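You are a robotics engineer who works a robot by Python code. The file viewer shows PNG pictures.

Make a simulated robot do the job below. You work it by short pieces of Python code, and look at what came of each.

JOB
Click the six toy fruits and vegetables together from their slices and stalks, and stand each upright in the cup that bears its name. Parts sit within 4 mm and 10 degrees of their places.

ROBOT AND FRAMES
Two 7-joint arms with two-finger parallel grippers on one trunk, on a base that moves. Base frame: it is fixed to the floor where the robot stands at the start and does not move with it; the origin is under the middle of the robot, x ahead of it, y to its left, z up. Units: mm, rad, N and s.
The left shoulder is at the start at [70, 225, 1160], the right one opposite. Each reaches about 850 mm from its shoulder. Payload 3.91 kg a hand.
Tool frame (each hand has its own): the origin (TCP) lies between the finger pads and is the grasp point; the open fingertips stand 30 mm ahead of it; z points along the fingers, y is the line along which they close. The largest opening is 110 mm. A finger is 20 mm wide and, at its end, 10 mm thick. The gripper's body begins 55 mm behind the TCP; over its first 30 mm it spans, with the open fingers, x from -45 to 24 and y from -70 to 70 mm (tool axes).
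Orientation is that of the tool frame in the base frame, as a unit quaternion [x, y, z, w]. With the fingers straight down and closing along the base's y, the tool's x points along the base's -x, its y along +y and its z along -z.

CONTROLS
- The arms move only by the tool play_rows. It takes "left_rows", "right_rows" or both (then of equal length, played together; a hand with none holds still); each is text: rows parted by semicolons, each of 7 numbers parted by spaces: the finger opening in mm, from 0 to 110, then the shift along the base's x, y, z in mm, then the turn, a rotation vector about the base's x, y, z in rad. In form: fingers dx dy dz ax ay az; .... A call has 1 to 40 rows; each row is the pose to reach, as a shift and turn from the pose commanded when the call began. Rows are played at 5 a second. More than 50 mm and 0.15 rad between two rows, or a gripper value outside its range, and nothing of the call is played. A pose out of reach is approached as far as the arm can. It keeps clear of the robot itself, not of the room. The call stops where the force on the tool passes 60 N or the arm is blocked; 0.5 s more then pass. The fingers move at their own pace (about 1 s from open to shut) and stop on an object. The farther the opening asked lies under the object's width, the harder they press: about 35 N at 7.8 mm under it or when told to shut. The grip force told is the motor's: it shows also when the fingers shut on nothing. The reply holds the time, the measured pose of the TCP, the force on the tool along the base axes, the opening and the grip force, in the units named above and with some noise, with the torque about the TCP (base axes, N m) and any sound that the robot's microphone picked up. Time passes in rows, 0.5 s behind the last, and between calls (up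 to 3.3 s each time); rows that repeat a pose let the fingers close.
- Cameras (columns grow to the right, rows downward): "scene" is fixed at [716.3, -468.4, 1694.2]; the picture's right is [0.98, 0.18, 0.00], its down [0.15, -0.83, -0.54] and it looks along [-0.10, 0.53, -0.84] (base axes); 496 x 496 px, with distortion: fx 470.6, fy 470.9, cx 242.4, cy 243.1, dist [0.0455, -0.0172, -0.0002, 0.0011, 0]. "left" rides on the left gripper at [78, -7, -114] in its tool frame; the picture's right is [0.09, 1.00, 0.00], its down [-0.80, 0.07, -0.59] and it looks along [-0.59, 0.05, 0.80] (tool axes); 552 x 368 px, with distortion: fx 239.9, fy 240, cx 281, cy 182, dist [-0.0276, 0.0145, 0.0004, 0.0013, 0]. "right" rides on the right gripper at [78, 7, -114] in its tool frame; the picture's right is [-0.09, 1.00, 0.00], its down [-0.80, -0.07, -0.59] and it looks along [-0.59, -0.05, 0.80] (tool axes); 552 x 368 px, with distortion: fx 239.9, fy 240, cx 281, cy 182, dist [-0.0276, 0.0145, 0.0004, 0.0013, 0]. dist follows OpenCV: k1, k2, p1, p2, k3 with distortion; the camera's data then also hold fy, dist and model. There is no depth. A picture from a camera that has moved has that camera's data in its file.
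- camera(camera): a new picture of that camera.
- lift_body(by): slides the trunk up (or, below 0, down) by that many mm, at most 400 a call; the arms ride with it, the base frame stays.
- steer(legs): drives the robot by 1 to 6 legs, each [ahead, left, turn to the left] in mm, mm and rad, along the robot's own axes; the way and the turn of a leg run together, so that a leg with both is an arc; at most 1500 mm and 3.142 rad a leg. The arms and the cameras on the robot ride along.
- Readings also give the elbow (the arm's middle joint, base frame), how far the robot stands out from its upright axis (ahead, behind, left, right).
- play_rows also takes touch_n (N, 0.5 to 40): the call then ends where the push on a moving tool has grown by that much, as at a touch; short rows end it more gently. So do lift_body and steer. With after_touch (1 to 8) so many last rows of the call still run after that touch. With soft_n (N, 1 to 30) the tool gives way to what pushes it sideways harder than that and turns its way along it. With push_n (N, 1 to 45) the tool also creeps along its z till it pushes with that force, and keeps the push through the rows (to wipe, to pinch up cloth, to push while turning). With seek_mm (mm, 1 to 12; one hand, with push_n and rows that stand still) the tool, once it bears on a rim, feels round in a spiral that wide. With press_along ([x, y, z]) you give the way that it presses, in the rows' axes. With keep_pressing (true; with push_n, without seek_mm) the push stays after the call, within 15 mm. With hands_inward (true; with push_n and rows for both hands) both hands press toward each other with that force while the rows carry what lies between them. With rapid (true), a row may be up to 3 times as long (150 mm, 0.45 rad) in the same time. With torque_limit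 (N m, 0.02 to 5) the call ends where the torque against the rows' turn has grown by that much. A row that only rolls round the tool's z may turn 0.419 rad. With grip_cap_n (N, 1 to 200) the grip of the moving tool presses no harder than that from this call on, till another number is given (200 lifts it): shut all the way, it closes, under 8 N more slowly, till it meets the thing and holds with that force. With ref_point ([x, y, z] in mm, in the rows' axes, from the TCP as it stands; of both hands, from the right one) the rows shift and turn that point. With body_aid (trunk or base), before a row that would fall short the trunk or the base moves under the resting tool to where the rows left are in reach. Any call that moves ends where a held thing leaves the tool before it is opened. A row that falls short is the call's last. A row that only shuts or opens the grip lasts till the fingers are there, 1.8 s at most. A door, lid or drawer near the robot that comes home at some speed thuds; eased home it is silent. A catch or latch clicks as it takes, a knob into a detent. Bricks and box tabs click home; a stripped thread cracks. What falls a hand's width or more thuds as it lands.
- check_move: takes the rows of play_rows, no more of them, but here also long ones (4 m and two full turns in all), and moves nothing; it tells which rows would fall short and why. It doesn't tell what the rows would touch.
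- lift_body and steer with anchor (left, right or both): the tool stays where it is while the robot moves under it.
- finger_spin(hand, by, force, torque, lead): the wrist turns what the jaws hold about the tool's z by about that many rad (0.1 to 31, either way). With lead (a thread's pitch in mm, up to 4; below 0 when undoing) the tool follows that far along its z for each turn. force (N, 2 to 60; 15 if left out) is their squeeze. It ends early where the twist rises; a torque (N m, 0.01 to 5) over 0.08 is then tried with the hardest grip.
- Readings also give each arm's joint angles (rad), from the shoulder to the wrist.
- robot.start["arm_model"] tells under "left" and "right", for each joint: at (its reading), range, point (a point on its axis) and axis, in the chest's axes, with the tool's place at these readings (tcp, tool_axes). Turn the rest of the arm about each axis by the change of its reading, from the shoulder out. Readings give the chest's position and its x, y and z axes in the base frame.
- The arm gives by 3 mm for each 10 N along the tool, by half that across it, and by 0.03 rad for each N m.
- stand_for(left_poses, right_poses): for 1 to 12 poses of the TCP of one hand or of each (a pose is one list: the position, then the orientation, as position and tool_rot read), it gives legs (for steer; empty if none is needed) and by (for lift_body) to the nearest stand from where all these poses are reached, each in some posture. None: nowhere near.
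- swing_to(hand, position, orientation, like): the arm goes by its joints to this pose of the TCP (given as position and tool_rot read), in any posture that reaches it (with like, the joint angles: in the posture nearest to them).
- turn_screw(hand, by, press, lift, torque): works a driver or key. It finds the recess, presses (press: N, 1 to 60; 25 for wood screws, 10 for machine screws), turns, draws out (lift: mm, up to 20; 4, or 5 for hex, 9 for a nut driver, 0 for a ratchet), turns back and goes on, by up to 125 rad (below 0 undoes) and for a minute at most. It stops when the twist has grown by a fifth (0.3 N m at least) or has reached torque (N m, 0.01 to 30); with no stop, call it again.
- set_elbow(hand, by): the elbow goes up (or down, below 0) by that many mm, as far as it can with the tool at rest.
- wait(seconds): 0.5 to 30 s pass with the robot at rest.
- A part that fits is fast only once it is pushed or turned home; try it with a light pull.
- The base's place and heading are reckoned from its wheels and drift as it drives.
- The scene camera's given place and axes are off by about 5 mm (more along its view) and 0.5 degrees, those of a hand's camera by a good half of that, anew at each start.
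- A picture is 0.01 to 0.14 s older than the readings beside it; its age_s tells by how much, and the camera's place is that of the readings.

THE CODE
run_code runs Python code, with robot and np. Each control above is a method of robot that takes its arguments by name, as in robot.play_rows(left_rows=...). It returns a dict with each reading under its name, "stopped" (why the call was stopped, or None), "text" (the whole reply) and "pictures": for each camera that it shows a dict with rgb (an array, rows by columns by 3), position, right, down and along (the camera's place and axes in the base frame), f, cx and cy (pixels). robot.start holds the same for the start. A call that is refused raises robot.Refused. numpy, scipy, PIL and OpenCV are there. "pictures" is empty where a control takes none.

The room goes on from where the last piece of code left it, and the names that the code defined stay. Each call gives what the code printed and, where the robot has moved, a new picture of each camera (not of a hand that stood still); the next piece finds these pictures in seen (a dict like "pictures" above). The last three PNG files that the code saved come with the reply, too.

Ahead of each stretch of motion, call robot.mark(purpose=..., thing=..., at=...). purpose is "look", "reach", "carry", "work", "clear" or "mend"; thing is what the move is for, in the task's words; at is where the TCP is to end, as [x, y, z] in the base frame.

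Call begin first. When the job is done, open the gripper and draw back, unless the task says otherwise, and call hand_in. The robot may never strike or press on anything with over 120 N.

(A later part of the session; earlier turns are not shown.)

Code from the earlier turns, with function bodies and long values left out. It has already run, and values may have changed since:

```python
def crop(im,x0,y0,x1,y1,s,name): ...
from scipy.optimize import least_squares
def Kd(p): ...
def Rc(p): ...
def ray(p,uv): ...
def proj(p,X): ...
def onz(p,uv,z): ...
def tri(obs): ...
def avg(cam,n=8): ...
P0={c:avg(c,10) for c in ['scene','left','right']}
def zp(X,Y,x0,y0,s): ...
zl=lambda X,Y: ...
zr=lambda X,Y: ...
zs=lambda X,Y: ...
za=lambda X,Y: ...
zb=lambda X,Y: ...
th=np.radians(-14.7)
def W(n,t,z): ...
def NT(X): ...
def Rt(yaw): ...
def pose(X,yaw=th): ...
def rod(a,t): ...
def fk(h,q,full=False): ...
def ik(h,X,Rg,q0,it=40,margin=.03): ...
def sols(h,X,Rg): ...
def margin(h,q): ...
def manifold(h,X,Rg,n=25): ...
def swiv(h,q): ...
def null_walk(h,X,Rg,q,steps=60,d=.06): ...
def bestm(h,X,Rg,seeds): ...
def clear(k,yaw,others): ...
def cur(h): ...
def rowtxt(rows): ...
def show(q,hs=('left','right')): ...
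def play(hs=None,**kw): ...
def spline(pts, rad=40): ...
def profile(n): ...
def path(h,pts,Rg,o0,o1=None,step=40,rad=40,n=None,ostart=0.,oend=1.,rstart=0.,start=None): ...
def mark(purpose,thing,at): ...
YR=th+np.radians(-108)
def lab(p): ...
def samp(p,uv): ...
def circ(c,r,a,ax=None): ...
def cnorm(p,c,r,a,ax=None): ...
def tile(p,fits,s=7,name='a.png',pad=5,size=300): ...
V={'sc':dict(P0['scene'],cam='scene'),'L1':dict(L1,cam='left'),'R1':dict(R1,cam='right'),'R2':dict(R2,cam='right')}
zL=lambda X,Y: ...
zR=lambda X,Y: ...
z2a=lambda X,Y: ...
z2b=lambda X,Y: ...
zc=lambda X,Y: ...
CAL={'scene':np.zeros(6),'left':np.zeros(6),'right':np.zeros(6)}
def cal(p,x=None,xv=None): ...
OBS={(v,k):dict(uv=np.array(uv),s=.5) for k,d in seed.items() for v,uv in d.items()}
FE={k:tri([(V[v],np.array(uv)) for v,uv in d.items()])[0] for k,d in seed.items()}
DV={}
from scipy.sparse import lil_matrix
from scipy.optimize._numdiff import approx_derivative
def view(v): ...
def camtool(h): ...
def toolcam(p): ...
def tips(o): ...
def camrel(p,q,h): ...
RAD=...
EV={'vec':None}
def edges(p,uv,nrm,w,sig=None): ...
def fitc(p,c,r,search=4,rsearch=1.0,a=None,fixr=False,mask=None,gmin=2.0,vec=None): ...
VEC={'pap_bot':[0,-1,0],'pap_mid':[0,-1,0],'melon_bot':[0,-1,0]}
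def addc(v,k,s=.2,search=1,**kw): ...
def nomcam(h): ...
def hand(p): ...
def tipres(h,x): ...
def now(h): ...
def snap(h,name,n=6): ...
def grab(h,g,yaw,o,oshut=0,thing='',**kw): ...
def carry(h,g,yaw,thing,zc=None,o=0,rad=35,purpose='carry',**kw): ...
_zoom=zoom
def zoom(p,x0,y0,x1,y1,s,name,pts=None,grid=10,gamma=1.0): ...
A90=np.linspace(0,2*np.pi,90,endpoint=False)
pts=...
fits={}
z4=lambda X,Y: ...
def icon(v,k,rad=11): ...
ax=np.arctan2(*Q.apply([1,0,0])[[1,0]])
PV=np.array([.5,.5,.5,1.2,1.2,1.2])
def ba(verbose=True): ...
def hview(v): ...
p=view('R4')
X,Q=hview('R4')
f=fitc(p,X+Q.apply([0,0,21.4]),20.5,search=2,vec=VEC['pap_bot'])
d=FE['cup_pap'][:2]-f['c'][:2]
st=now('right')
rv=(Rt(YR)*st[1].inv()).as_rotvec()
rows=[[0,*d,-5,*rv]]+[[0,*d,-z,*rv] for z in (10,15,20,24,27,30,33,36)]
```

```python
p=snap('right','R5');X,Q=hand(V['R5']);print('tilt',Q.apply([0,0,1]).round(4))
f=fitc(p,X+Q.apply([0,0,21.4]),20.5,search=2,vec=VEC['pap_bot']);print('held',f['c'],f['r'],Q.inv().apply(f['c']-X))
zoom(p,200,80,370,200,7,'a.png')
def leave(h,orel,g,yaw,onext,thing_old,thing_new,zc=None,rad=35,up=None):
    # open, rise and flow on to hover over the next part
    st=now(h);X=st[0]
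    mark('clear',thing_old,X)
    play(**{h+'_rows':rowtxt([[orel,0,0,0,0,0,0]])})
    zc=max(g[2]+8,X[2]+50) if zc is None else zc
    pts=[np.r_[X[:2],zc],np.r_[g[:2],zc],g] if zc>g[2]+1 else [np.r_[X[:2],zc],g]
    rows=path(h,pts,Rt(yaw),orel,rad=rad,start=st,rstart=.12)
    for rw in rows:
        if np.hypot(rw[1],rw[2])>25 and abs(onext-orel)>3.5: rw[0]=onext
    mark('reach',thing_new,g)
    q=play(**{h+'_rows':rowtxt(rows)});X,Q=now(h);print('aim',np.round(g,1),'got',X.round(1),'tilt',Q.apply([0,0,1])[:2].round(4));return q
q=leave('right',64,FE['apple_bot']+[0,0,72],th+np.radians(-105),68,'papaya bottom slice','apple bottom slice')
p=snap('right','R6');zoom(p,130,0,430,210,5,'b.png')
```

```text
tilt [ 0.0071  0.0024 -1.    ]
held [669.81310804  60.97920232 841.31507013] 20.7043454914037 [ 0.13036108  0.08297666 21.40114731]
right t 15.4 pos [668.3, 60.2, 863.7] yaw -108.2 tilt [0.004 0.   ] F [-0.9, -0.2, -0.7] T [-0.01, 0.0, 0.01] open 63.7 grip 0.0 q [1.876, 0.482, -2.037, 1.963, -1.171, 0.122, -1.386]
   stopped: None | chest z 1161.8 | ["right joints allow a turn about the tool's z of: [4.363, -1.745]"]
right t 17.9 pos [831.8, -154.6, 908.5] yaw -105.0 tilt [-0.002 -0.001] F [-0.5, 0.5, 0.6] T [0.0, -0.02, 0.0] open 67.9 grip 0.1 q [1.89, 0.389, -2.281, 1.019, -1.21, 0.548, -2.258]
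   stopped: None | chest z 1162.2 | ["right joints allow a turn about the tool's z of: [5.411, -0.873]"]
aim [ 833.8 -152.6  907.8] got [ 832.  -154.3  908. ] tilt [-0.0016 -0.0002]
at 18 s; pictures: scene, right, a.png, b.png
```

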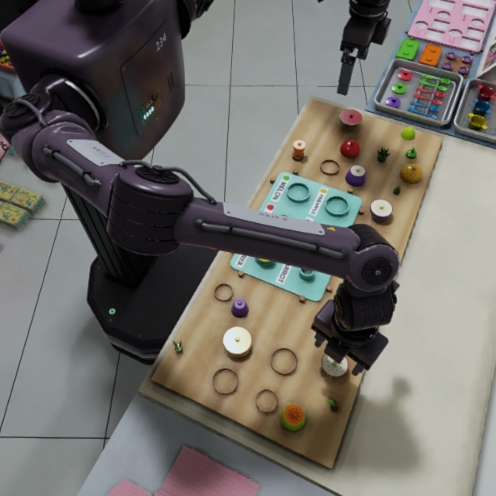

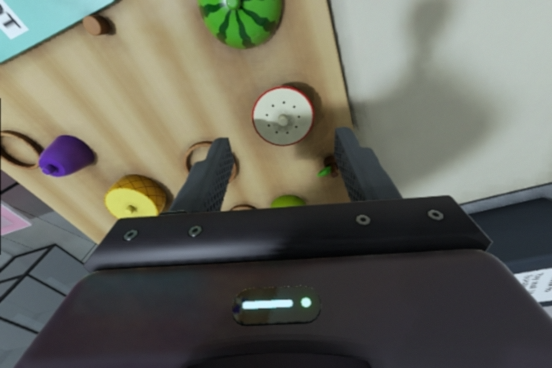

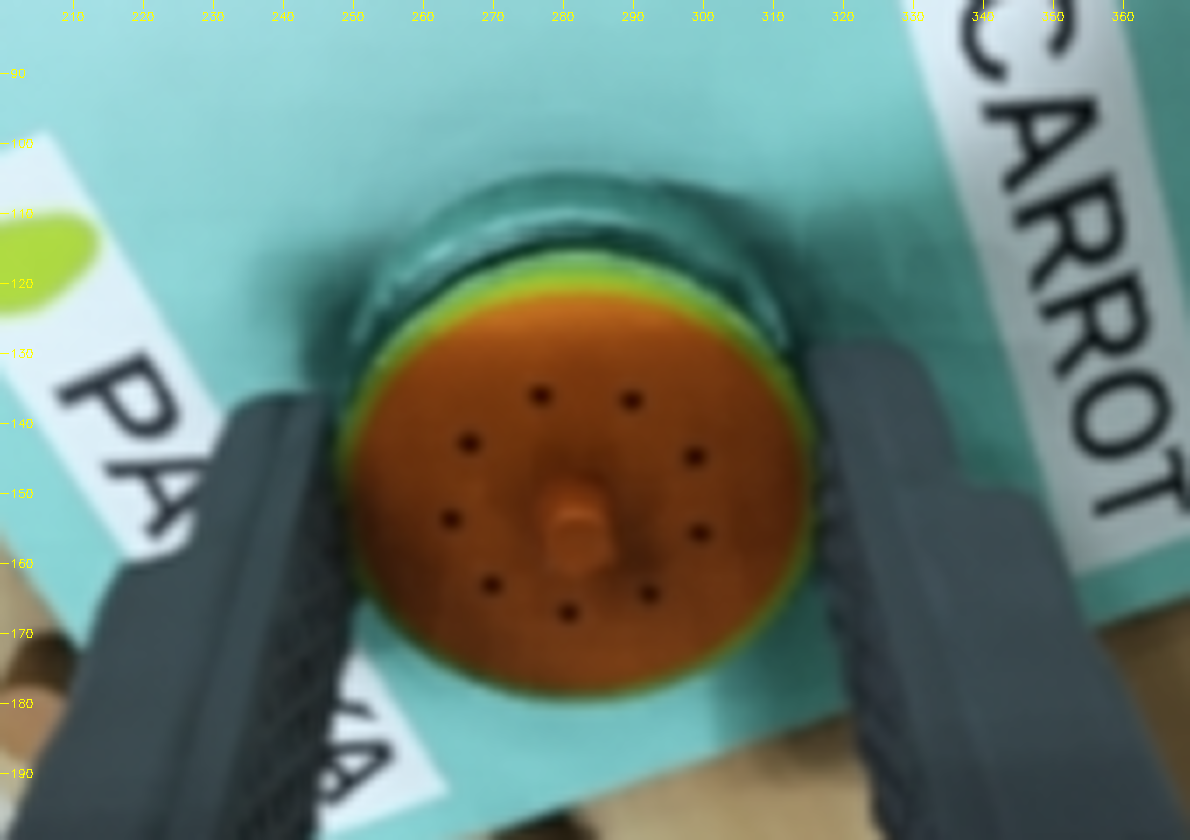

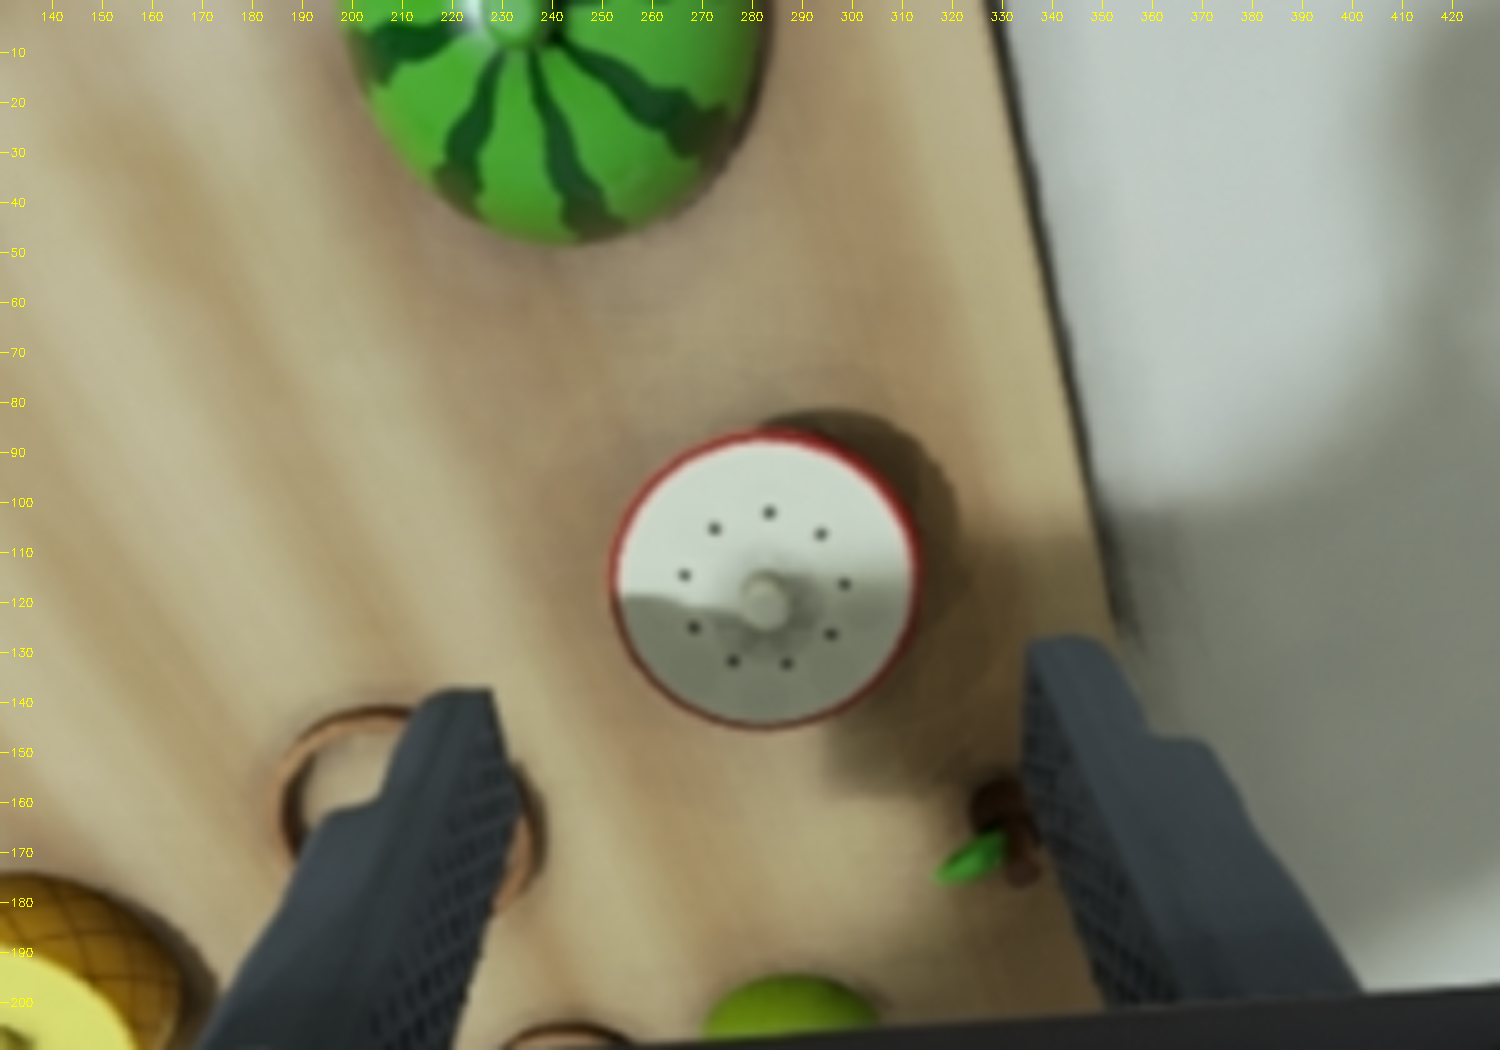

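```python
def tipedges(v,o):
    # sub-pixel points on the inner tip edges and on the front edges of both fingertips
    p=V[v];lab(p);tc=cal(toolcam(p));out=[];EV['vec']=None
    for s in (-1,1):
        for kind,P,dP in (('in',np.array([[x,s*o/2,30] for x in np.linspace(-7,7,12)]),[0,1,0]),('fr',np.array([[9.6,s*(o/2+t),30] for t in np.linspace(1.5,5,5)]),[1,0,0])):
            uv=proj(tc,P);t=uv[-1]-uv[0];t/=np.linalg.norm(t);n=np.array([t[1],-t[0]]);N=np.tile(n,(len(uv),1))
            e,g=edges(p,uv,N,3.,sig=6);d=(e-uv)@n;m=np.median(d[g>2]) if (g>2).sum()>2 else np.nan
            out.append((kind,P.mean(0),uv.mean(0)+m*n,n,np.median(np.abs(d-m))))
    return out
TIPE={'right':[],'left':[]}
for v,o in [('R1',110.1),('R6',67.9),('L1',110.2)]:
    te=tipedges(v,o);TIPE[V[v]['cam']]+=te;print(v,[(a[0],a[2].round(2).tolist(),round(a[4],2)) for a in te])
TCAM={h:toolcam(dict(P0[h],cam=h)) for h in ('left','right')}
def tipres(h,x,full=False):
    # nuisance: gap offset (prior 0.3 +-0.4 a side) and half width of the tip (9.7 +-0.4)
    tc=cal(TCAM[h],x);E=TIPE[h];P=np.array([a[1] for a in E]);N=np.array([a[3] for a in E]);U=np.array([a[2] for a in E]);isin=np.array([a[0]=='in' for a in E])
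    r0=np.sum((proj(tc,P)-U)*N,1)
    D=np.where(isin[:,None],np.c_[0*P[:,1],np.sign(P[:,1]),0*P[:,1]],[1,0,0]);j=np.sum((proj(tc,P+D)-U)*N,1)-r0
    A=np.vstack([np.c_[j*isin,j*~isin]/.2,[[1/.4,0],[0,1/.4]]]);b=np.r_[-r0/.2,.2/.4,.1/.4]
    z=np.linalg.lstsq(A,b,rcond=None)[0]
    return z if full else A@z-b
fits={}
addc('R6','apple_bot',search=3);addc('R6','d2',s=.3,search=3);addc('R6','pine_mid',search=3,mask=lambda e:e[:,1]<215)
for k in ['d4']: addc('R5',k,s=.3,search=3)
icon('R5','i_pap',13);icon('R5','i_car',13)
p=view('R5');f=fitc(p,FE['cup_carrot'],12.6,search=3,rsearch=.5,vec=[1,0,0]);OBS['R5','cup_carrot']=dict(uv=f['uv'],s=.3);print(f['c'],f['r'])
ba(['apple_bot','pine_mid','cup_apple','i_pap','d2']);print({k:v.round(2).tolist() for k,v in DV.items()});print(tipres('right',CAL['right'],True),tipres('left',CAL['left'],True))
```

```text
R1 [('in', [200.81, 153.0], np.float64(0.13)), ('fr', [192.85, 140.07], np.float64(0.02)), ('in', [366.53, 138.72], np.float64(0.09)), ('fr', [371.82, 124.51], np.float64(0.06))]
R6 [('in', [231.03, 150.23], np.float64(0.09)), ('fr', [224.04, 137.3], np.float64(0.14)), ('in', [334.09, 141.29], np.float64(0.08)), ('fr', [338.42, 127.15], np.float64(0.2))]
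L1 [('in', [195.32, 138.85], np.float64(0.09)), ('fr', [190.28, 124.38], np.float64(0.03)), ('in', [365.43, 153.26], np.float64(0.07)), ('fr', [372.73, 140.15], np.float64(0.03))]
R6 apple_bot [ 834.2 -152.6  835.8] 23.63 0.07 90
R6 d2 [760.2 -24.1 822.6] 5.79 0.12 90
R6 pine_mid [ 646.9 -141.2  835.5] 27.04 0.19 57
R5 d4 [812.8  11.2 822.3] 5.87 0.09 90
R5 i_pap [636.1 105.7 817.8] [ 0.1 -1.7]
R5 i_car [728.8  81.2 817.9] [-0.5 -1.2]
[761.43905927  38.01230888 838.61843689] 12.489516291873985
scene [ 6.24 -2.52 -1.64  3.56 -7.18 -1.55] +- [3.68 2.93 2.11 2.89 3.69 2.56] 
left [-0.69  0.78  6.26  1.2   1.27 -3.47] +- [0.5  0.66 1.1  3.16 2.68 1.35] [-0.1  0.1  0.2 -0.   1.2  0.3]
right [-0.77  1.16  2.76 -1.11 -0.02  5.41] +- [0.34 0.56 0.7  2.42 1.81 1.2 ] [ 0.4  0.8  0.2  1.  -0.4  0.2  0.  -0.1  0.7  0.3]
apple_bot [ 833.7 -153.1  833.8] [0.4 0.6 1. ] {'sc': (-0.0, 0.1), 'R2': (0.1, -0.1), 'R1': (0.0, 0.3), 'R3': (-0.0, -0.0), 'R6': (-0.1, 0.2)}
pine_mid [ 646.6 -141.1  834.2] [0.5 0.5 0.9] {'sc': (0.1, 0.1), 'R1': (-0.0, 0.0), 'R2': (-0.9, 0.1), 'R6': (0.0, -0.0)}
cup_apple [693.4 155.8 822.8] [0.6 0.7 1.4] {'sc': (-0.3, -0.0), 'R1': (0.0, -0.1), 'L1': (-0.0, 0.2)}
i_pap [634.8 104.7 816.2] [0.5 0.5 1.1] {'sc': (0.1, 0.1), 'R1': (-0.0, -0.0), 'R4': (0.1, -0.2), 'R5': (-0.1, 0.2)}
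d2 [760.4 -24.  821.5] [0.4 0.4 0.9] {'sc': (0.2, -0.6), 'R1': (0.6, 1.0), 'R2': (-0.1, 0.1), 'L1': (-0.1, 2.2), 'R3': (0.0, 0.2), 'R4': (0.0, 0.0), 'R6': (0.1, -0.4)}
{'L1': [0.18, -0.05, -0.13, 0.16, 0.26, -0.08], 'R1': [-0.01, -0.15, -0.17, 0.37, 0.13, 0.2], 'R2': [-0.25, -0.53, -0.25, 0.46, 0.13, -0.17], 'R3': [-0.23, -0.25, 0.37, 0.16, -0.37, 0.19], 'R4': [1.08, 0.34, 0.32, -0.57, 0.34, 0.56], 'R5': [0.17, 0.65, -0.2, -0.44, 0.24, -0.43], 'R6': [0.05, -0.17, -0.06, 0.2, -0.26, 1.39]}
[0.49580734 0.22416355] [0.66063053 0.23976938]
at 18 s; pictures: none, as the robot has not moved
```

```python
def grab(h,v,g,yaw,o,oshut=0,thing='',**kw):
    st=hview(v);rows=path(h,[g],Rt(yaw),o,step=22,start=st)
    mark('reach',thing,g)
    rows+=[[oshut,*rows[-1][1:]]]
    q=play(**{h+'_rows':rowtxt(rows)},**kw);X,Q=now(h);print('aim',np.round(g,1),'got',X.round(1),'tilt',Q.apply([0,0,1])[:2].round(4));return q
Y=th+np.radians(-105)
q=grab('right','R6',FE['apple_bot']+[0,0,22],Y,68,thing='apple bottom slice')
p=snap('right','R7');X,Q=hand(V['R7'])
f=fitc(p,X+Q.apply([0,0,22]),23.8,search=4);print('held',f['c'],f['r'],f['res'],Q.inv().apply(f['c']-X))
if q['right_opening']>44 and f['res']<.2:
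    q=carry('right',np.r_[FE['cup_apple'][:2],892],Y,'apple bottom slice',zc=915,step=40)
    p=snap('right','R8');zoom(p,170,0,510,200,4.4,'a.png',grid=20,pts=proj(p,np.vstack([circ(FE['cup_apple'],20.7,A90),np.array(list(FE.values()))])))
```

```text
right t 20.2 pos [834.3, -151.4, 857.8] yaw -105.0 tilt [-0.005 -0.003] F [-0.6, -0.2, 0.1] T [0.02, -0.02, 0.0] open 47.5 grip 34.4 q [1.777, 0.37, -2.25, 0.96, -1.168, 0.492, -2.26]
   stopped: None | chest z 1160.7 | ["right joints allow a turn about the tool's z of: [5.411, -0.873]"]
aim [ 833.7 -153.1  855.8] got [ 835.  -151.1  858.8] tilt [-0.0056 -0.0004]
held [ 833.98330303 -152.71342935  836.78012934] 23.513568349823416 0.07901178908000914 [-1.82794497e+00  6.08252058e-03  2.20057261e+01]
right t 23.7 pos [692.7, 154.7, 889.8] yaw -105.0 tilt [ 0.003 -0.005] F [-0.4, -0.2, -0.6] T [0.0, 0.01, -0.01] open 47.5 grip 35.0 q [1.909, 0.18, -1.955, 1.803, -1.185, 0.243, -1.276]
   stopped: None | chest z 1160.7 | ["right joints allow a turn about the tool's z of: [4.363, -2.094]"]
aim [693.4 155.8 892. ] got [692.9 155.  889.3]
at 24 s; pictures: scene, right, a.png
```

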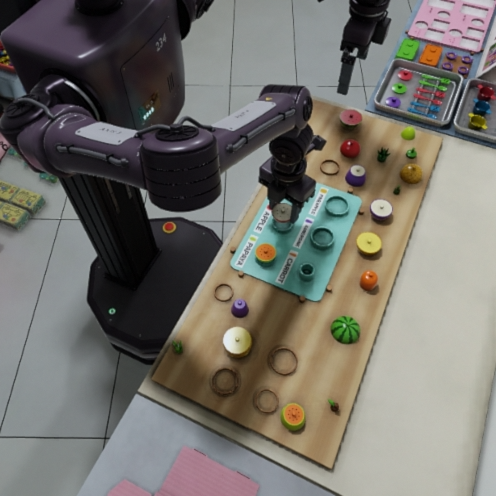

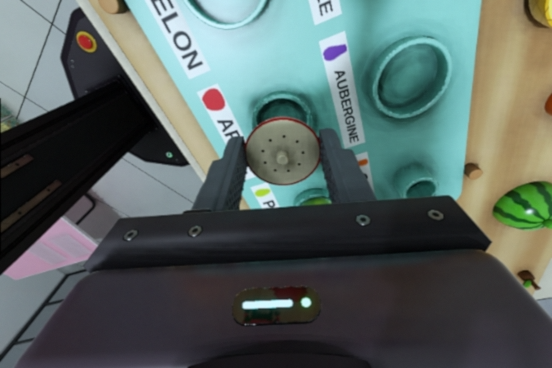

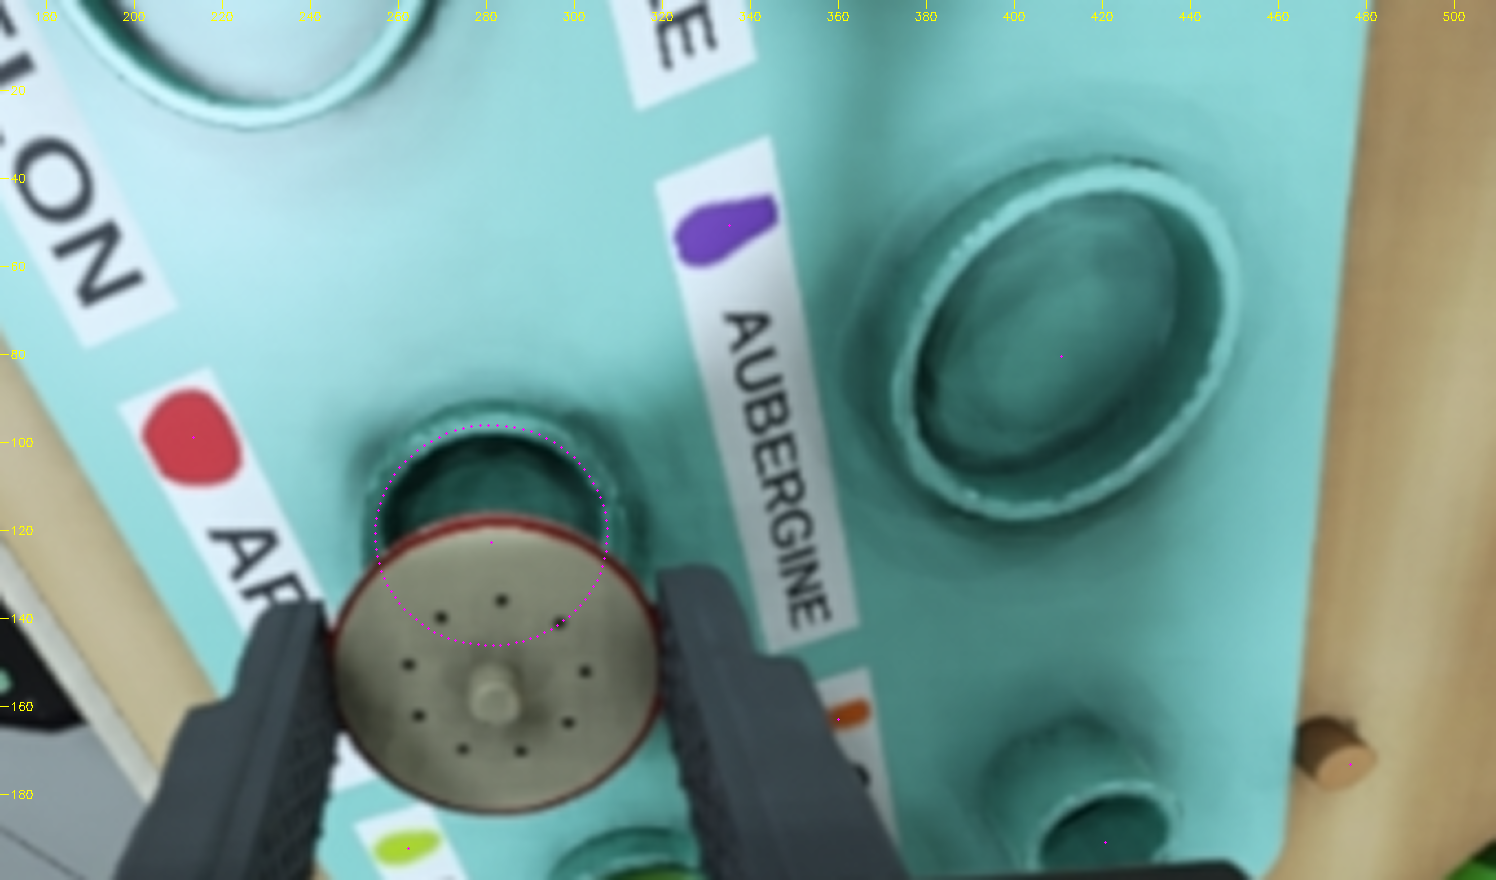

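```python
print(now('right')[0],hand(V['R8'])[0])
fits={}
addc('R8','d4',s=.3,search=3)
for k in ['i_apple','i_aub','i_pap']: icon('R8',k,13)
for v,k in [('sc','i_apple'),('R1','i_apple'),('sc','i_aub'),('R1','i_aub'),('L1','i_aub')]: icon(v,k,13)
def cupfit(v,k,r,half=None,fixr=False,s=.35):
    p=view(v);X,Q=hview(v) if v in DV else hand(V[v]);ax=np.arctan2(*Q.apply([1,0,0])[[1,0]])
    f=fitc(p,FE[k],r,search=3,rsearch=0 if fixr else 1,vec=[1,0,0],a=None if half is None else ax+np.linspace(-half,half,60),fixr=fixr)
    fits[v+k]=(p,f);print(v,k,f['c'].round(2),round(f['r'],2),round(f['res'],2));OBS[v,k]=dict(uv=f['uv'],s=s);return f
cupfit('R8','cup_apple',20,1.35);cupfit('R8','cup_aub',23.5)
ba(['cup_apple','cup_aub','i_apple']);print(DV['R8'].round(2))
def heldface(v,k,zt,vec=None):
    # held slice with a visible cut face: depth from its known radius
    p=view(v);X,Q=hview(v) if v in DV else hand(V[v])
    f=fitc(p,X+Q.apply([0,0,zt]),RAD[k],search=4,rsearch=.5,vec=VEC.get(k));fits[v+' held']=(p,f)
    c=p['position']+(f['c']-p['position'])*RAD[k]/f['r'];print('held',c.round(2),'r',round(f['r'],2),'res',round(f['res'],2),'tool',Q.inv().apply(c-X).round(2));return c
RAD['apple_bot']=23.6
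c=heldface('R8','apple_bot',22.5)
tile(None,fits)
```

```text
[692.94279802 155.01706604 889.28092044] [692.94279802 155.01706604 889.28092044]
R8 d4 [812.    9.4 820.9] 5.99 0.09 90
R8 i_apple [660.1 199.1 816.3] [-0.1  0.8]
R8 i_aub [751.3 175.1 816.9] [-1.6  0.9]
R8 i_pap [634.4 105.3 816.2] [-0.7 -0.2]
sc i_apple [660.  199.3 816.3] [-0.2  0. ]
R1 i_apple [660.5 199.2 816.3] [-0.2  0. ]
sc i_aub [751.8 174.8 816.9] [-0.3  0. ]
R1 i_aub [751.7 175.1 816.9] [-0.  -0.4]
L1 i_aub [752.  175.3 816.9] [ 0.1 -0.4]
R8 cup_apple [693.   154.79 822.83] 20.47 0.09
R8 cup_aub [786.09 130.44 827.74] 23.24 0.09
scene [ 5.31 -2.88 -1.37  3.18 -6.32 -2.32] +- [3.49 2.89 2.03 2.83 3.47 2.49] 
left [-0.72  0.89  6.07  1.64  1.47 -3.61] +- [0.5  0.65 1.12 3.09 2.65 1.34] [-0.2  0.   0.3 -0.1  1.3  0.3]
right [-0.82  1.07  2.69 -1.36  0.27  5.23] +- [0.33 0.54 0.69 2.24 1.75 1.15] [ 0.4  0.7  0.2  0.9 -0.4  0.2 -0.  -0.2  0.8  0.5]
cup_apple [693.5 155.2 823.2] [0.5 0.6 1.3] {'sc': (-0.3, 0.1), 'R1': (-0.2, 0.1), 'L1': (-0.4, 0.5), 'R8': (-0.1, -0.1)}
cup_aub [786.3 130.9 828.2] [0.5 0.7 1.3] {'sc': (0.3, -0.0), 'R1': (0.1, 0.6), 'L1': (0.1, 0.1), 'R8': (-0.1, 0.1)}
i_apple [660.4 199.2 816.2] [0.5 0.5 1.1] {'sc': (0.2, 0.1), 'R1': (-0.0, -0.0), 'R8': (-0.0, 0.0)}
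[ 0.19 -0.17 -0.18  0.15  0.55 -0.6 ]
held [693.27 154.16 870.35] r 24.23 res 0.16 tool [-0.79  0.33 18.97]
at 24 s; pictures: a.png
```

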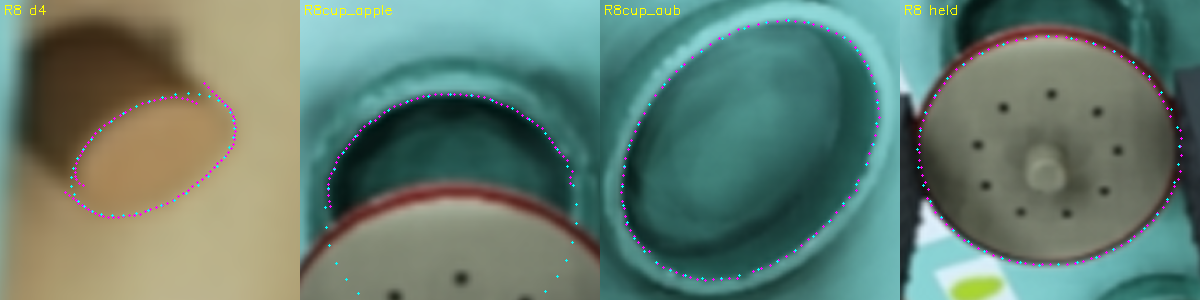

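```python
VEC['apple_bot']=[0,1,0]
for v in ['R2','R3','R6']:
    p=view(v);f=fitc(p,FE['apple_bot'],23.6,search=1,vec=[0,1,0]);print(v,f['c'].round(2),round(f['r'],2),round(f['res'],2))
RAD['apple_bot']=f['r']
fits={}
c7=heldface('R7','apple_bot',23);c=heldface('R8','apple_bot',23)
d=FE['cup_apple'][:2]-c[:2];print(d)
def lower(h,v,d,yaw,thing,dz,touch=2.5):
    st=hview(v) if v in DV else hand(V[v]);rv=(Rt(yaw)*st[1].inv()).as_rotvec()
    zs_=list(np.arange(5,dz-8,5))+list(np.arange(dz-8,dz+7,3.))
    rows=[[0,*d,-z,*rv] for z in zs_]
    mark('carry',thing,st[0]+[*d,-dz])
    q=play(**{h+'_rows':rowtxt(rows)},touch_n=touch);X,Q=now(h);print('aim',(st[0]+[*d,-dz]).round(1),'got',X.round(1),'tilt',Q.apply([0,0,1])[:2].round(4));return q
tile(None,fits)
if np.linalg.norm(d)<4:
    q=lower('right','R8',d,Y,'apple bottom slice',c[2]-(FE['apple_bot'][2]+3.5))
    p=snap('right','R9');c=heldface('R9','apple_bot',23);zoom(p,200,80,370,200,7,'b.png')
```

```text
R2 [ 833.6  -152.92  833.94] 23.61 0.08
R3 [ 833.68 -152.89  833.94] 23.71 0.08
R6 [ 833.78 -152.85  833.94] 23.55 0.06
held [ 833.81 -152.96  836.18] r 23.62 res 0.09 tool [-2.120e+00 -2.000e-02  2.261e+01]
held [691.74 152.19 864.03] r 23.16 res 0.1 tool [-3.25 -0.07 25.29]
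[1.72154841 3.00847415]
right t 25.9 pos [694.0, 157.2, 863.3] yaw -105.1 tilt [-0.     0.004] F [0.0, 0.6, 1.9] T [-0.01, 0.01, 0.0] open 47.5 grip 34.7 q [1.852, 0.161, -1.988, 1.773, -1.148, 0.195, -1.288]
   stopped: stopped in row 8 (right hand): the force on the tool changed by as much as was asked; the commanded pose now lies on the row's line, as far along as the tool got | chest z 1160.7 | ["right joints allow a turn about the tool's z of: [4.363, -2.094]", "stopped in row 8 (right hand): the force on the tool changed by as much as was asked; the commanded pose now lies on the row's line, as far along as the tool got"]
aim [695.  158.1 862.7] got [695.1 157.5 862.1] tilt [0.0036 0.0057]
held [693.64 154.89 837.07] r 23.21 res 0.18 tool [-3.17  0.   24.98]
at 26 s; pictures: scene, right, a.png, b.png
```

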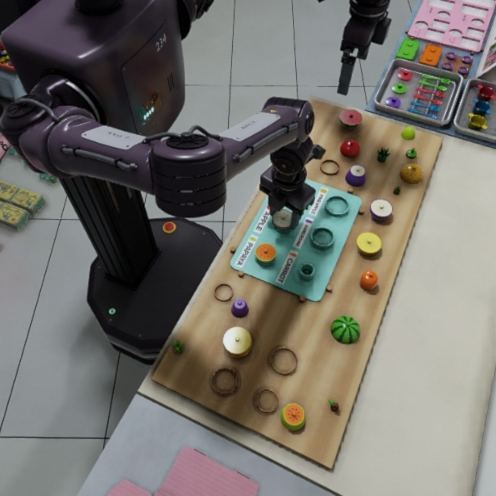

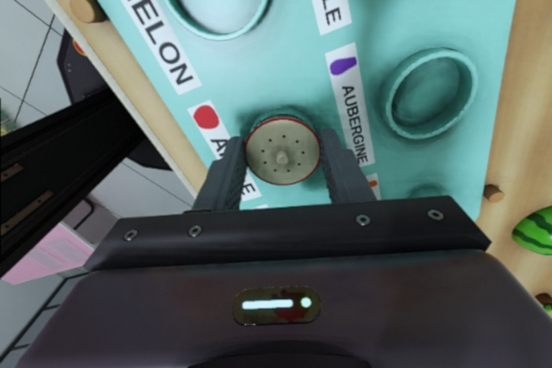

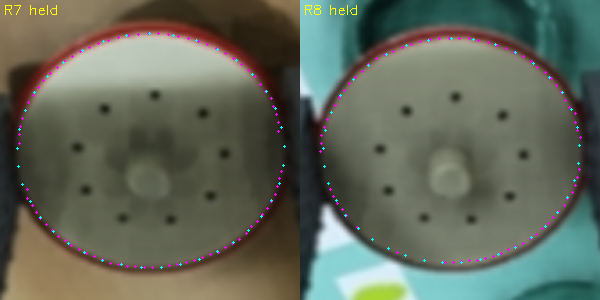

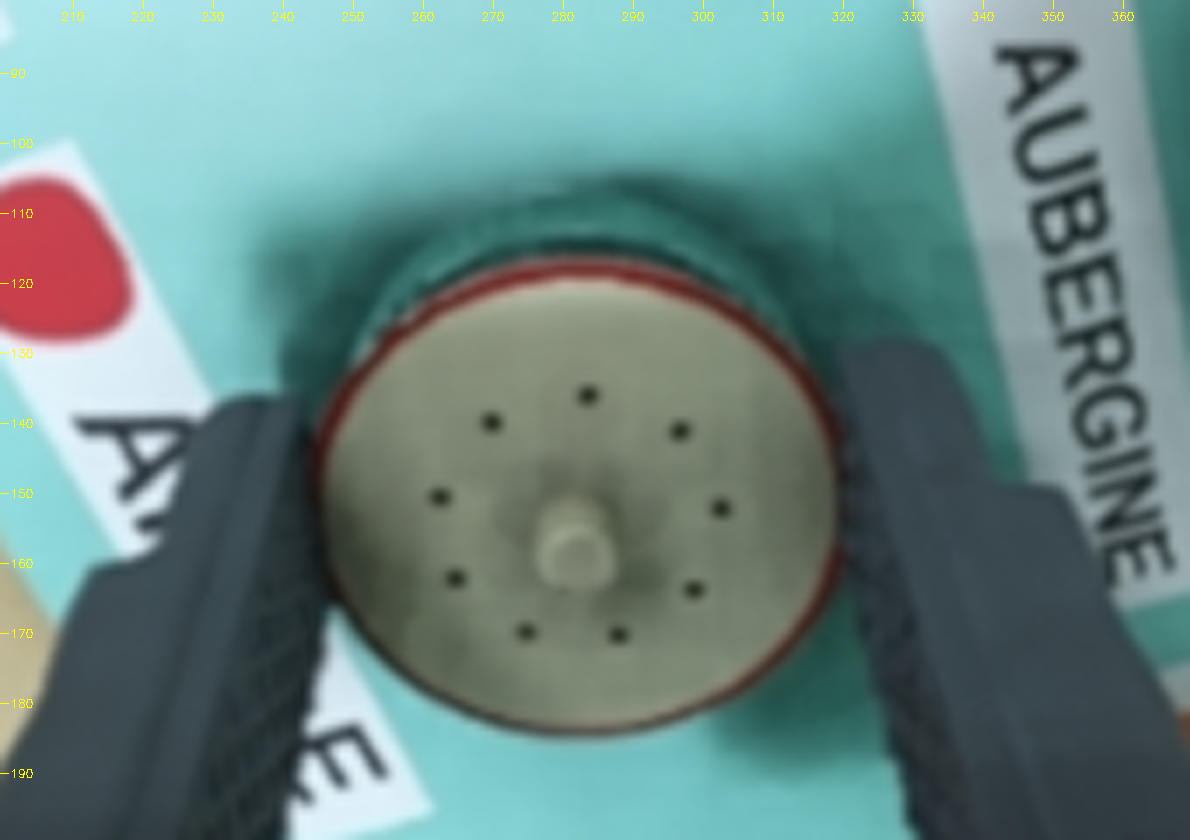

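```python
FE['apple_bot_c']=c.copy()
sv=view('sc');f=fitc(sv,onz(sv,zb(204,957),839),16,search=2,vec=[0,-1,0]);print(f['c'],f['r'],f['res'])
FE['pap_mid']=f['c'];RAD['pap_mid']=f['r'];OBS['sc','pap_mid']=dict(uv=f['uv'],s=.2)
Y=th+np.radians(-112)
q=leave('right',66,np.r_[f['c'][:2],905],Y,66,'apple bottom slice','papaya middle slice',zc=920)
p=snap('right','R10');zoom(p,150,0,450,210,5,'b.png')
```

```text
[ 769.36802139 -257.92414469  839.        ] 15.956927447348397 0.044068535510830044
right t 26.7 pos [693.8, 157.6, 863.7] yaw -105.1 tilt [-0.001  0.002] F [-0.1, -0.3, -0.5] T [0.01, -0.04, -0.03] open 65.7 grip 0.1 q [1.854, 0.159, -1.988, 1.772, -1.15, 0.197, -1.288]
   stopped: None | chest z 1160.7 | ["right joints allow a turn about the tool's z of: [4.363, -2.094]"]
right t 30.6 pos [768.5, -255.5, 906.2] yaw -111.9 tilt [-0.004 -0.002] F [0.4, 0.5, -0.1] T [-0.03, 0.01, -0.02] open 65.7 grip 0.0 q [1.953, 0.649, -2.328, 1.115, -1.229, 0.492, -2.328]
   stopped: None | chest z 1161.5 | ["right joints allow a turn about the tool's z of: [5.411, -0.698]"]
aim [ 769.4 -257.9  905. ] got [ 769.3 -256.5  906.9] tilt [-0.0028 -0.0009]
at 31 s; pictures: scene, right, b.png
```

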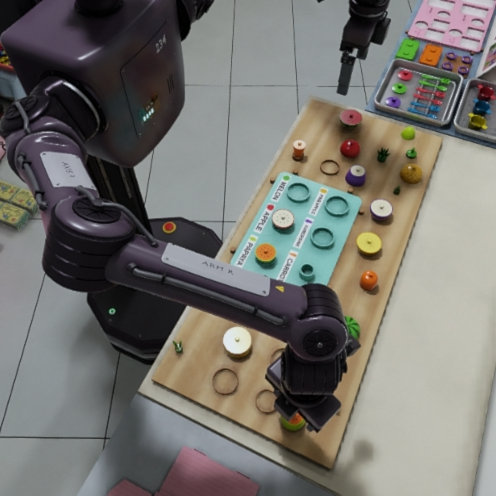

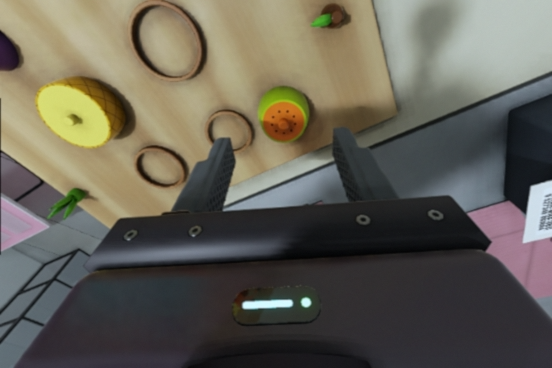

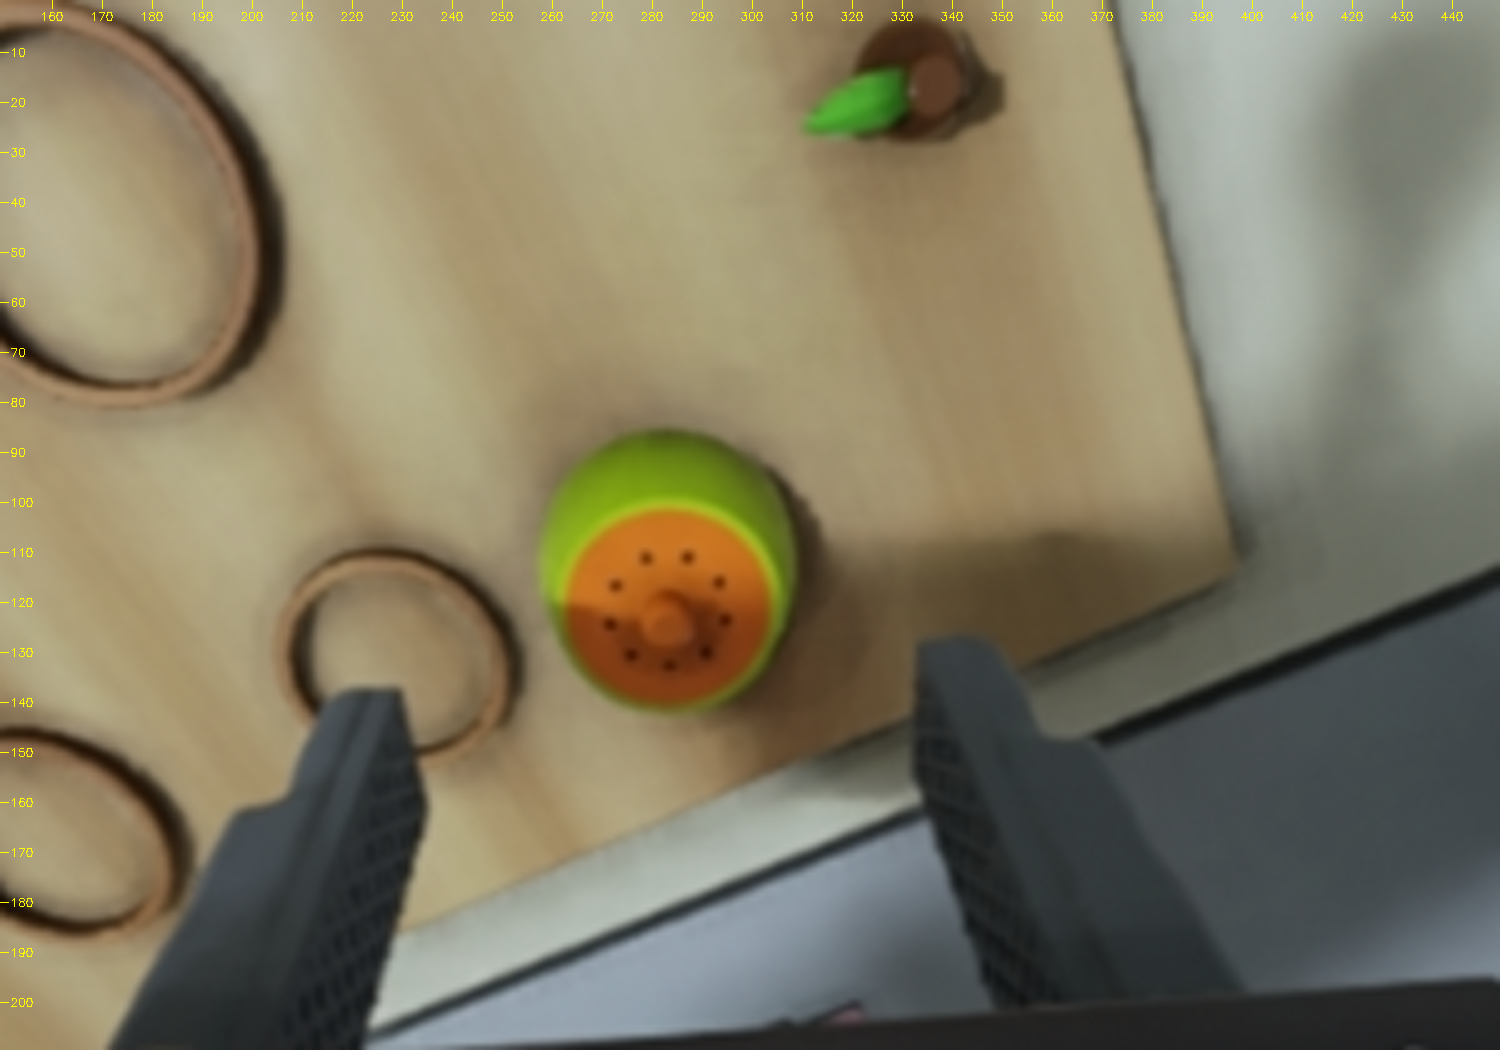

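```python
fits={}
addc('R10','pap_mid',search=3);addc('R10','pine_mid',search=3)
z10=lambda X,Y:zp(X,Y,150,0,5)
ba(['pap_mid','pine_mid']);print(DV['R10'].round(2))
p=view('R10');X,Q=hview('R10');ax=np.arctan2(*Q.apply([1,0,0])[[1,0]])
for zb_ in (811,812,813,814):
    f=fitc(p,np.r_[FE['pap_mid'][:2],zb_],22.6,search=2,rsearch=.5,a=ax+np.linspace(-1.2,1.2,50),vec=[0,1,0]);print(zb_,(f['c']-FE['pap_mid']).round(2),round(f['r'],2),round(f['res'],2))
fits['base']=(p,f)
f=fitc(p,onz(p,z10(397,655),816),19,search=2,rsearch=2);fits['ring3']=(p,f);print('ring3',f['c'],f['r']);ring3=f['c']
# board height: far corner of the board seen by the scene camera and by this one
for uvs in [zp(727,852,150,255,4)]:
    print(tri([(view('sc'),uvs),(p,z10(1241,561))]))
tile(None,fits)
d=ring3-FE['pap_mid'];print(np.linalg.norm(d[:2]),np.degrees(np.arctan2(d[1],d[0])))
```

```text
R10 pap_mid [ 770.8 -256.4  839. ] 16.2 0.05 90
R10 pine_mid [ 646.  -141.7  834.3] 27.16 0.07 86
scene [ 5.88 -3.3  -2.34  2.75 -6.97 -1.92] +- [3.43 2.88 1.81 2.82 3.4  2.46] 
left [-0.72  0.88  6.04  1.5   1.44 -3.57] +- [0.5  0.65 1.12 3.08 2.64 1.34] [-0.2  0.   0.3 -0.1  1.4  0.3]
right [-0.8   1.01  2.63 -1.63  0.1   5.4 ] +- [0.32 0.53 0.69 2.19 1.69 1.13] [ 0.4  0.8  0.3  1.  -0.4  0.3 -0.  -0.1  0.8  0.5]
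pap_mid [ 769.8 -257.3  834.8] [0.5 0.6 1.3] {'sc': (0.1, 0.0), 'R10': (-0.0, 0.0)}
pine_mid [ 646.5 -141.3  834.3] [0.5 0.4 0.9] {'sc': (0.0, 0.1), 'R1': (-0.1, 0.0), 'R2': (-1.0, 0.1), 'R6': (0.0, 0.0), 'R10': (0.0, -0.1)}
[-0.15 -0.36  0.04  0.35 -0.15  0.34]
811 [ -0.56  -0.8  -23.76] 22.82 0.16
812 [ -0.32  -0.52 -22.76] 22.72 0.15
813 [ -0.08  -0.24 -21.76] 22.61 0.15
814 [  0.17   0.05 -20.76] 22.5 0.15
ring3 [ 721.15660745 -237.04370946  816.        ] 19.751677299796043
(array([ 845.50482485, -326.02405707,  811.06271687]), [array([0.3, 0.1]), array([-0.5,  0.3])])
52.66404259023814 157.39555171766978
at 31 s; pictures: a.png
```

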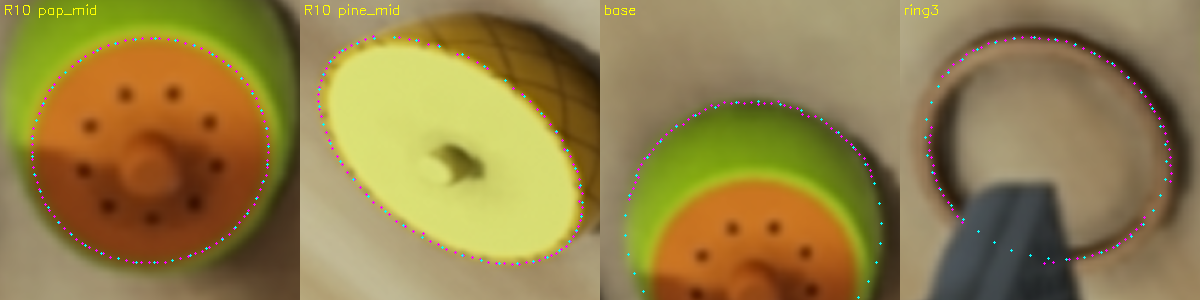

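```python
ZB=812.3
def descend(h,v,g,yaw,o,thing,rend=1.):
    st=hview(v) if v in DV else hand(V[v]);rows=path(h,[g],Rt(yaw),o,step=20,start=st)
    if rend<1:
        rv=np.array(rows[-1][4:]);n=len(rows);k=max(int(np.ceil(np.linalg.norm(rv)/.14)),int(round(n*rend)))
        for i,rw in enumerate(rows): rw[4:]=list(rv*min(1,(i+1)/k))
    mark('reach',thing,g)
    q=play(**{h+'_rows':rowtxt(rows)});X,Q=now(h);print('aim',np.round(g,1),'got',X.round(1),'tilt',Q.apply([0,0,1])[:2].round(4));return q
Y=th+np.radians(-140)
q=descend('right','R10',np.r_[FE['pap_mid'][:2],ZB+35],Y,58,'papaya middle slice',rend=.7)
p=snap('right','R11');zoom(p,190,70,380,210,7,'a.png')
fits={};addc('R11','pap_mid',search=4);X,Q=hand(V['R11']);f=fits['R11 pap_mid'][1];print(Q.inv().apply(f['c']-X))
```

```text
right t 32.2 pos [769.3, -259.0, 845.5] yaw -140.1 tilt [-0.003 -0.003] F [0.0, 0.2, 0.3] T [-0.01, 0.01, -0.05] open 57.6 grip 0.0 q [1.775, 0.663, -2.218, 1.049, -1.185, 0.389, -1.862]
   stopped: None | chest z 1161.5 | ["right joints allow a turn about the tool's z of: [5.061, -1.222]"]
aim [ 769.8 -257.3  847.3] got [ 771.3 -258.8  845.4] tilt [-0.0016 -0.004 ]
R11 pap_mid [ 771.2 -257.6  834.8] 16.68 0.06 90
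[ 0.41289386 -1.14615181 10.66190202]
at 32 s; pictures: scene, right, a.png
```

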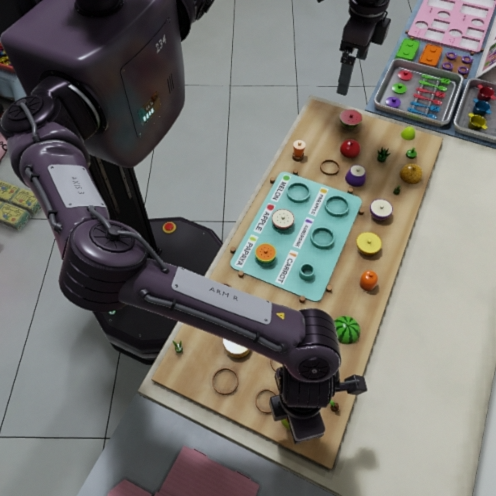

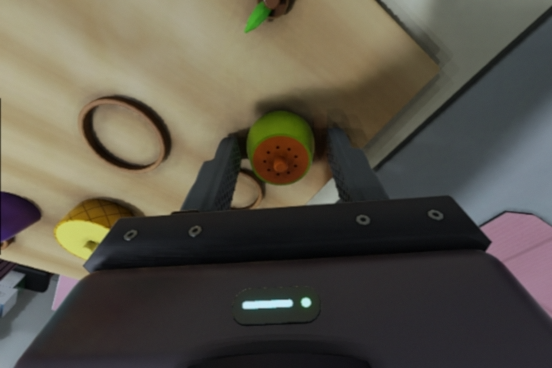

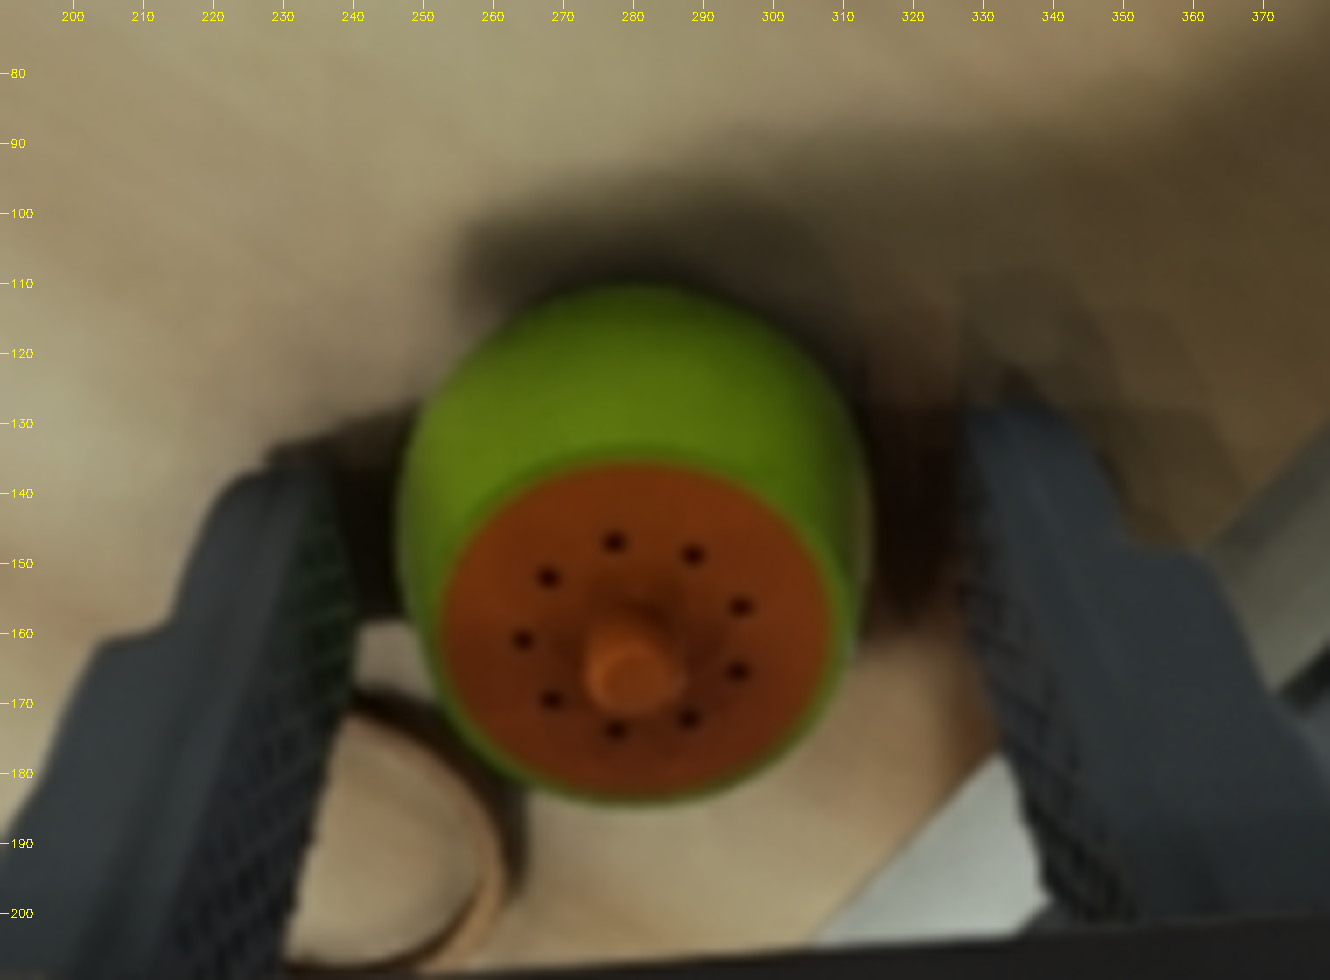

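```python
def shut(h,d=(0,0,0),thing='',o=0,**kw):
    X,Q=now(h);mark('reach',thing,X+d)
    rows=[[o,*d,0,0,0],[o,*d,0,0,0]] if np.any(d) else [[o,0,0,0,0,0,0]]
    q=play(**{h+'_rows':rowtxt(rows)},**kw);X,Q=now(h);print('got',X.round(1),'tilt',Q.apply([0,0,1])[:2].round(4));return q
q=shut('right',[0,0,-1],'papaya middle slice')
p=snap('right','R12');zoom(p,190,70,380,210,7,'a.png')
X,Q=hand(V['R12']);f=fitc(p,FE['pap_mid'],16.6,search=4,vec=[0,-1,0]);print(f['c'],f['r'],Q.inv().apply(f['c']-X))
```

```text
right t 33.3 pos [770.5, -257.4, 844.4] yaw -140.1 tilt [-0.006 -0.001] F [-0.3, -0.1, 0.5] T [-0.02, 0.03, 0.0] open 43.3 grip 34.9 q [1.773, 0.658, -2.22, 1.04, -1.187, 0.394, -1.866]
   stopped: None | chest z 1161.5 | ["right joints allow a turn about the tool's z of: [5.061, -1.222]"]
got [ 769.6 -259.8  845.1] tilt [-0.0044 -0.003 ]
[ 769.39718423 -259.77823939  834.76222654] 16.816061791150613 [-0.09689605 -0.06854202 10.34485291]
at 33 s; pictures: scene, right, a.png
```

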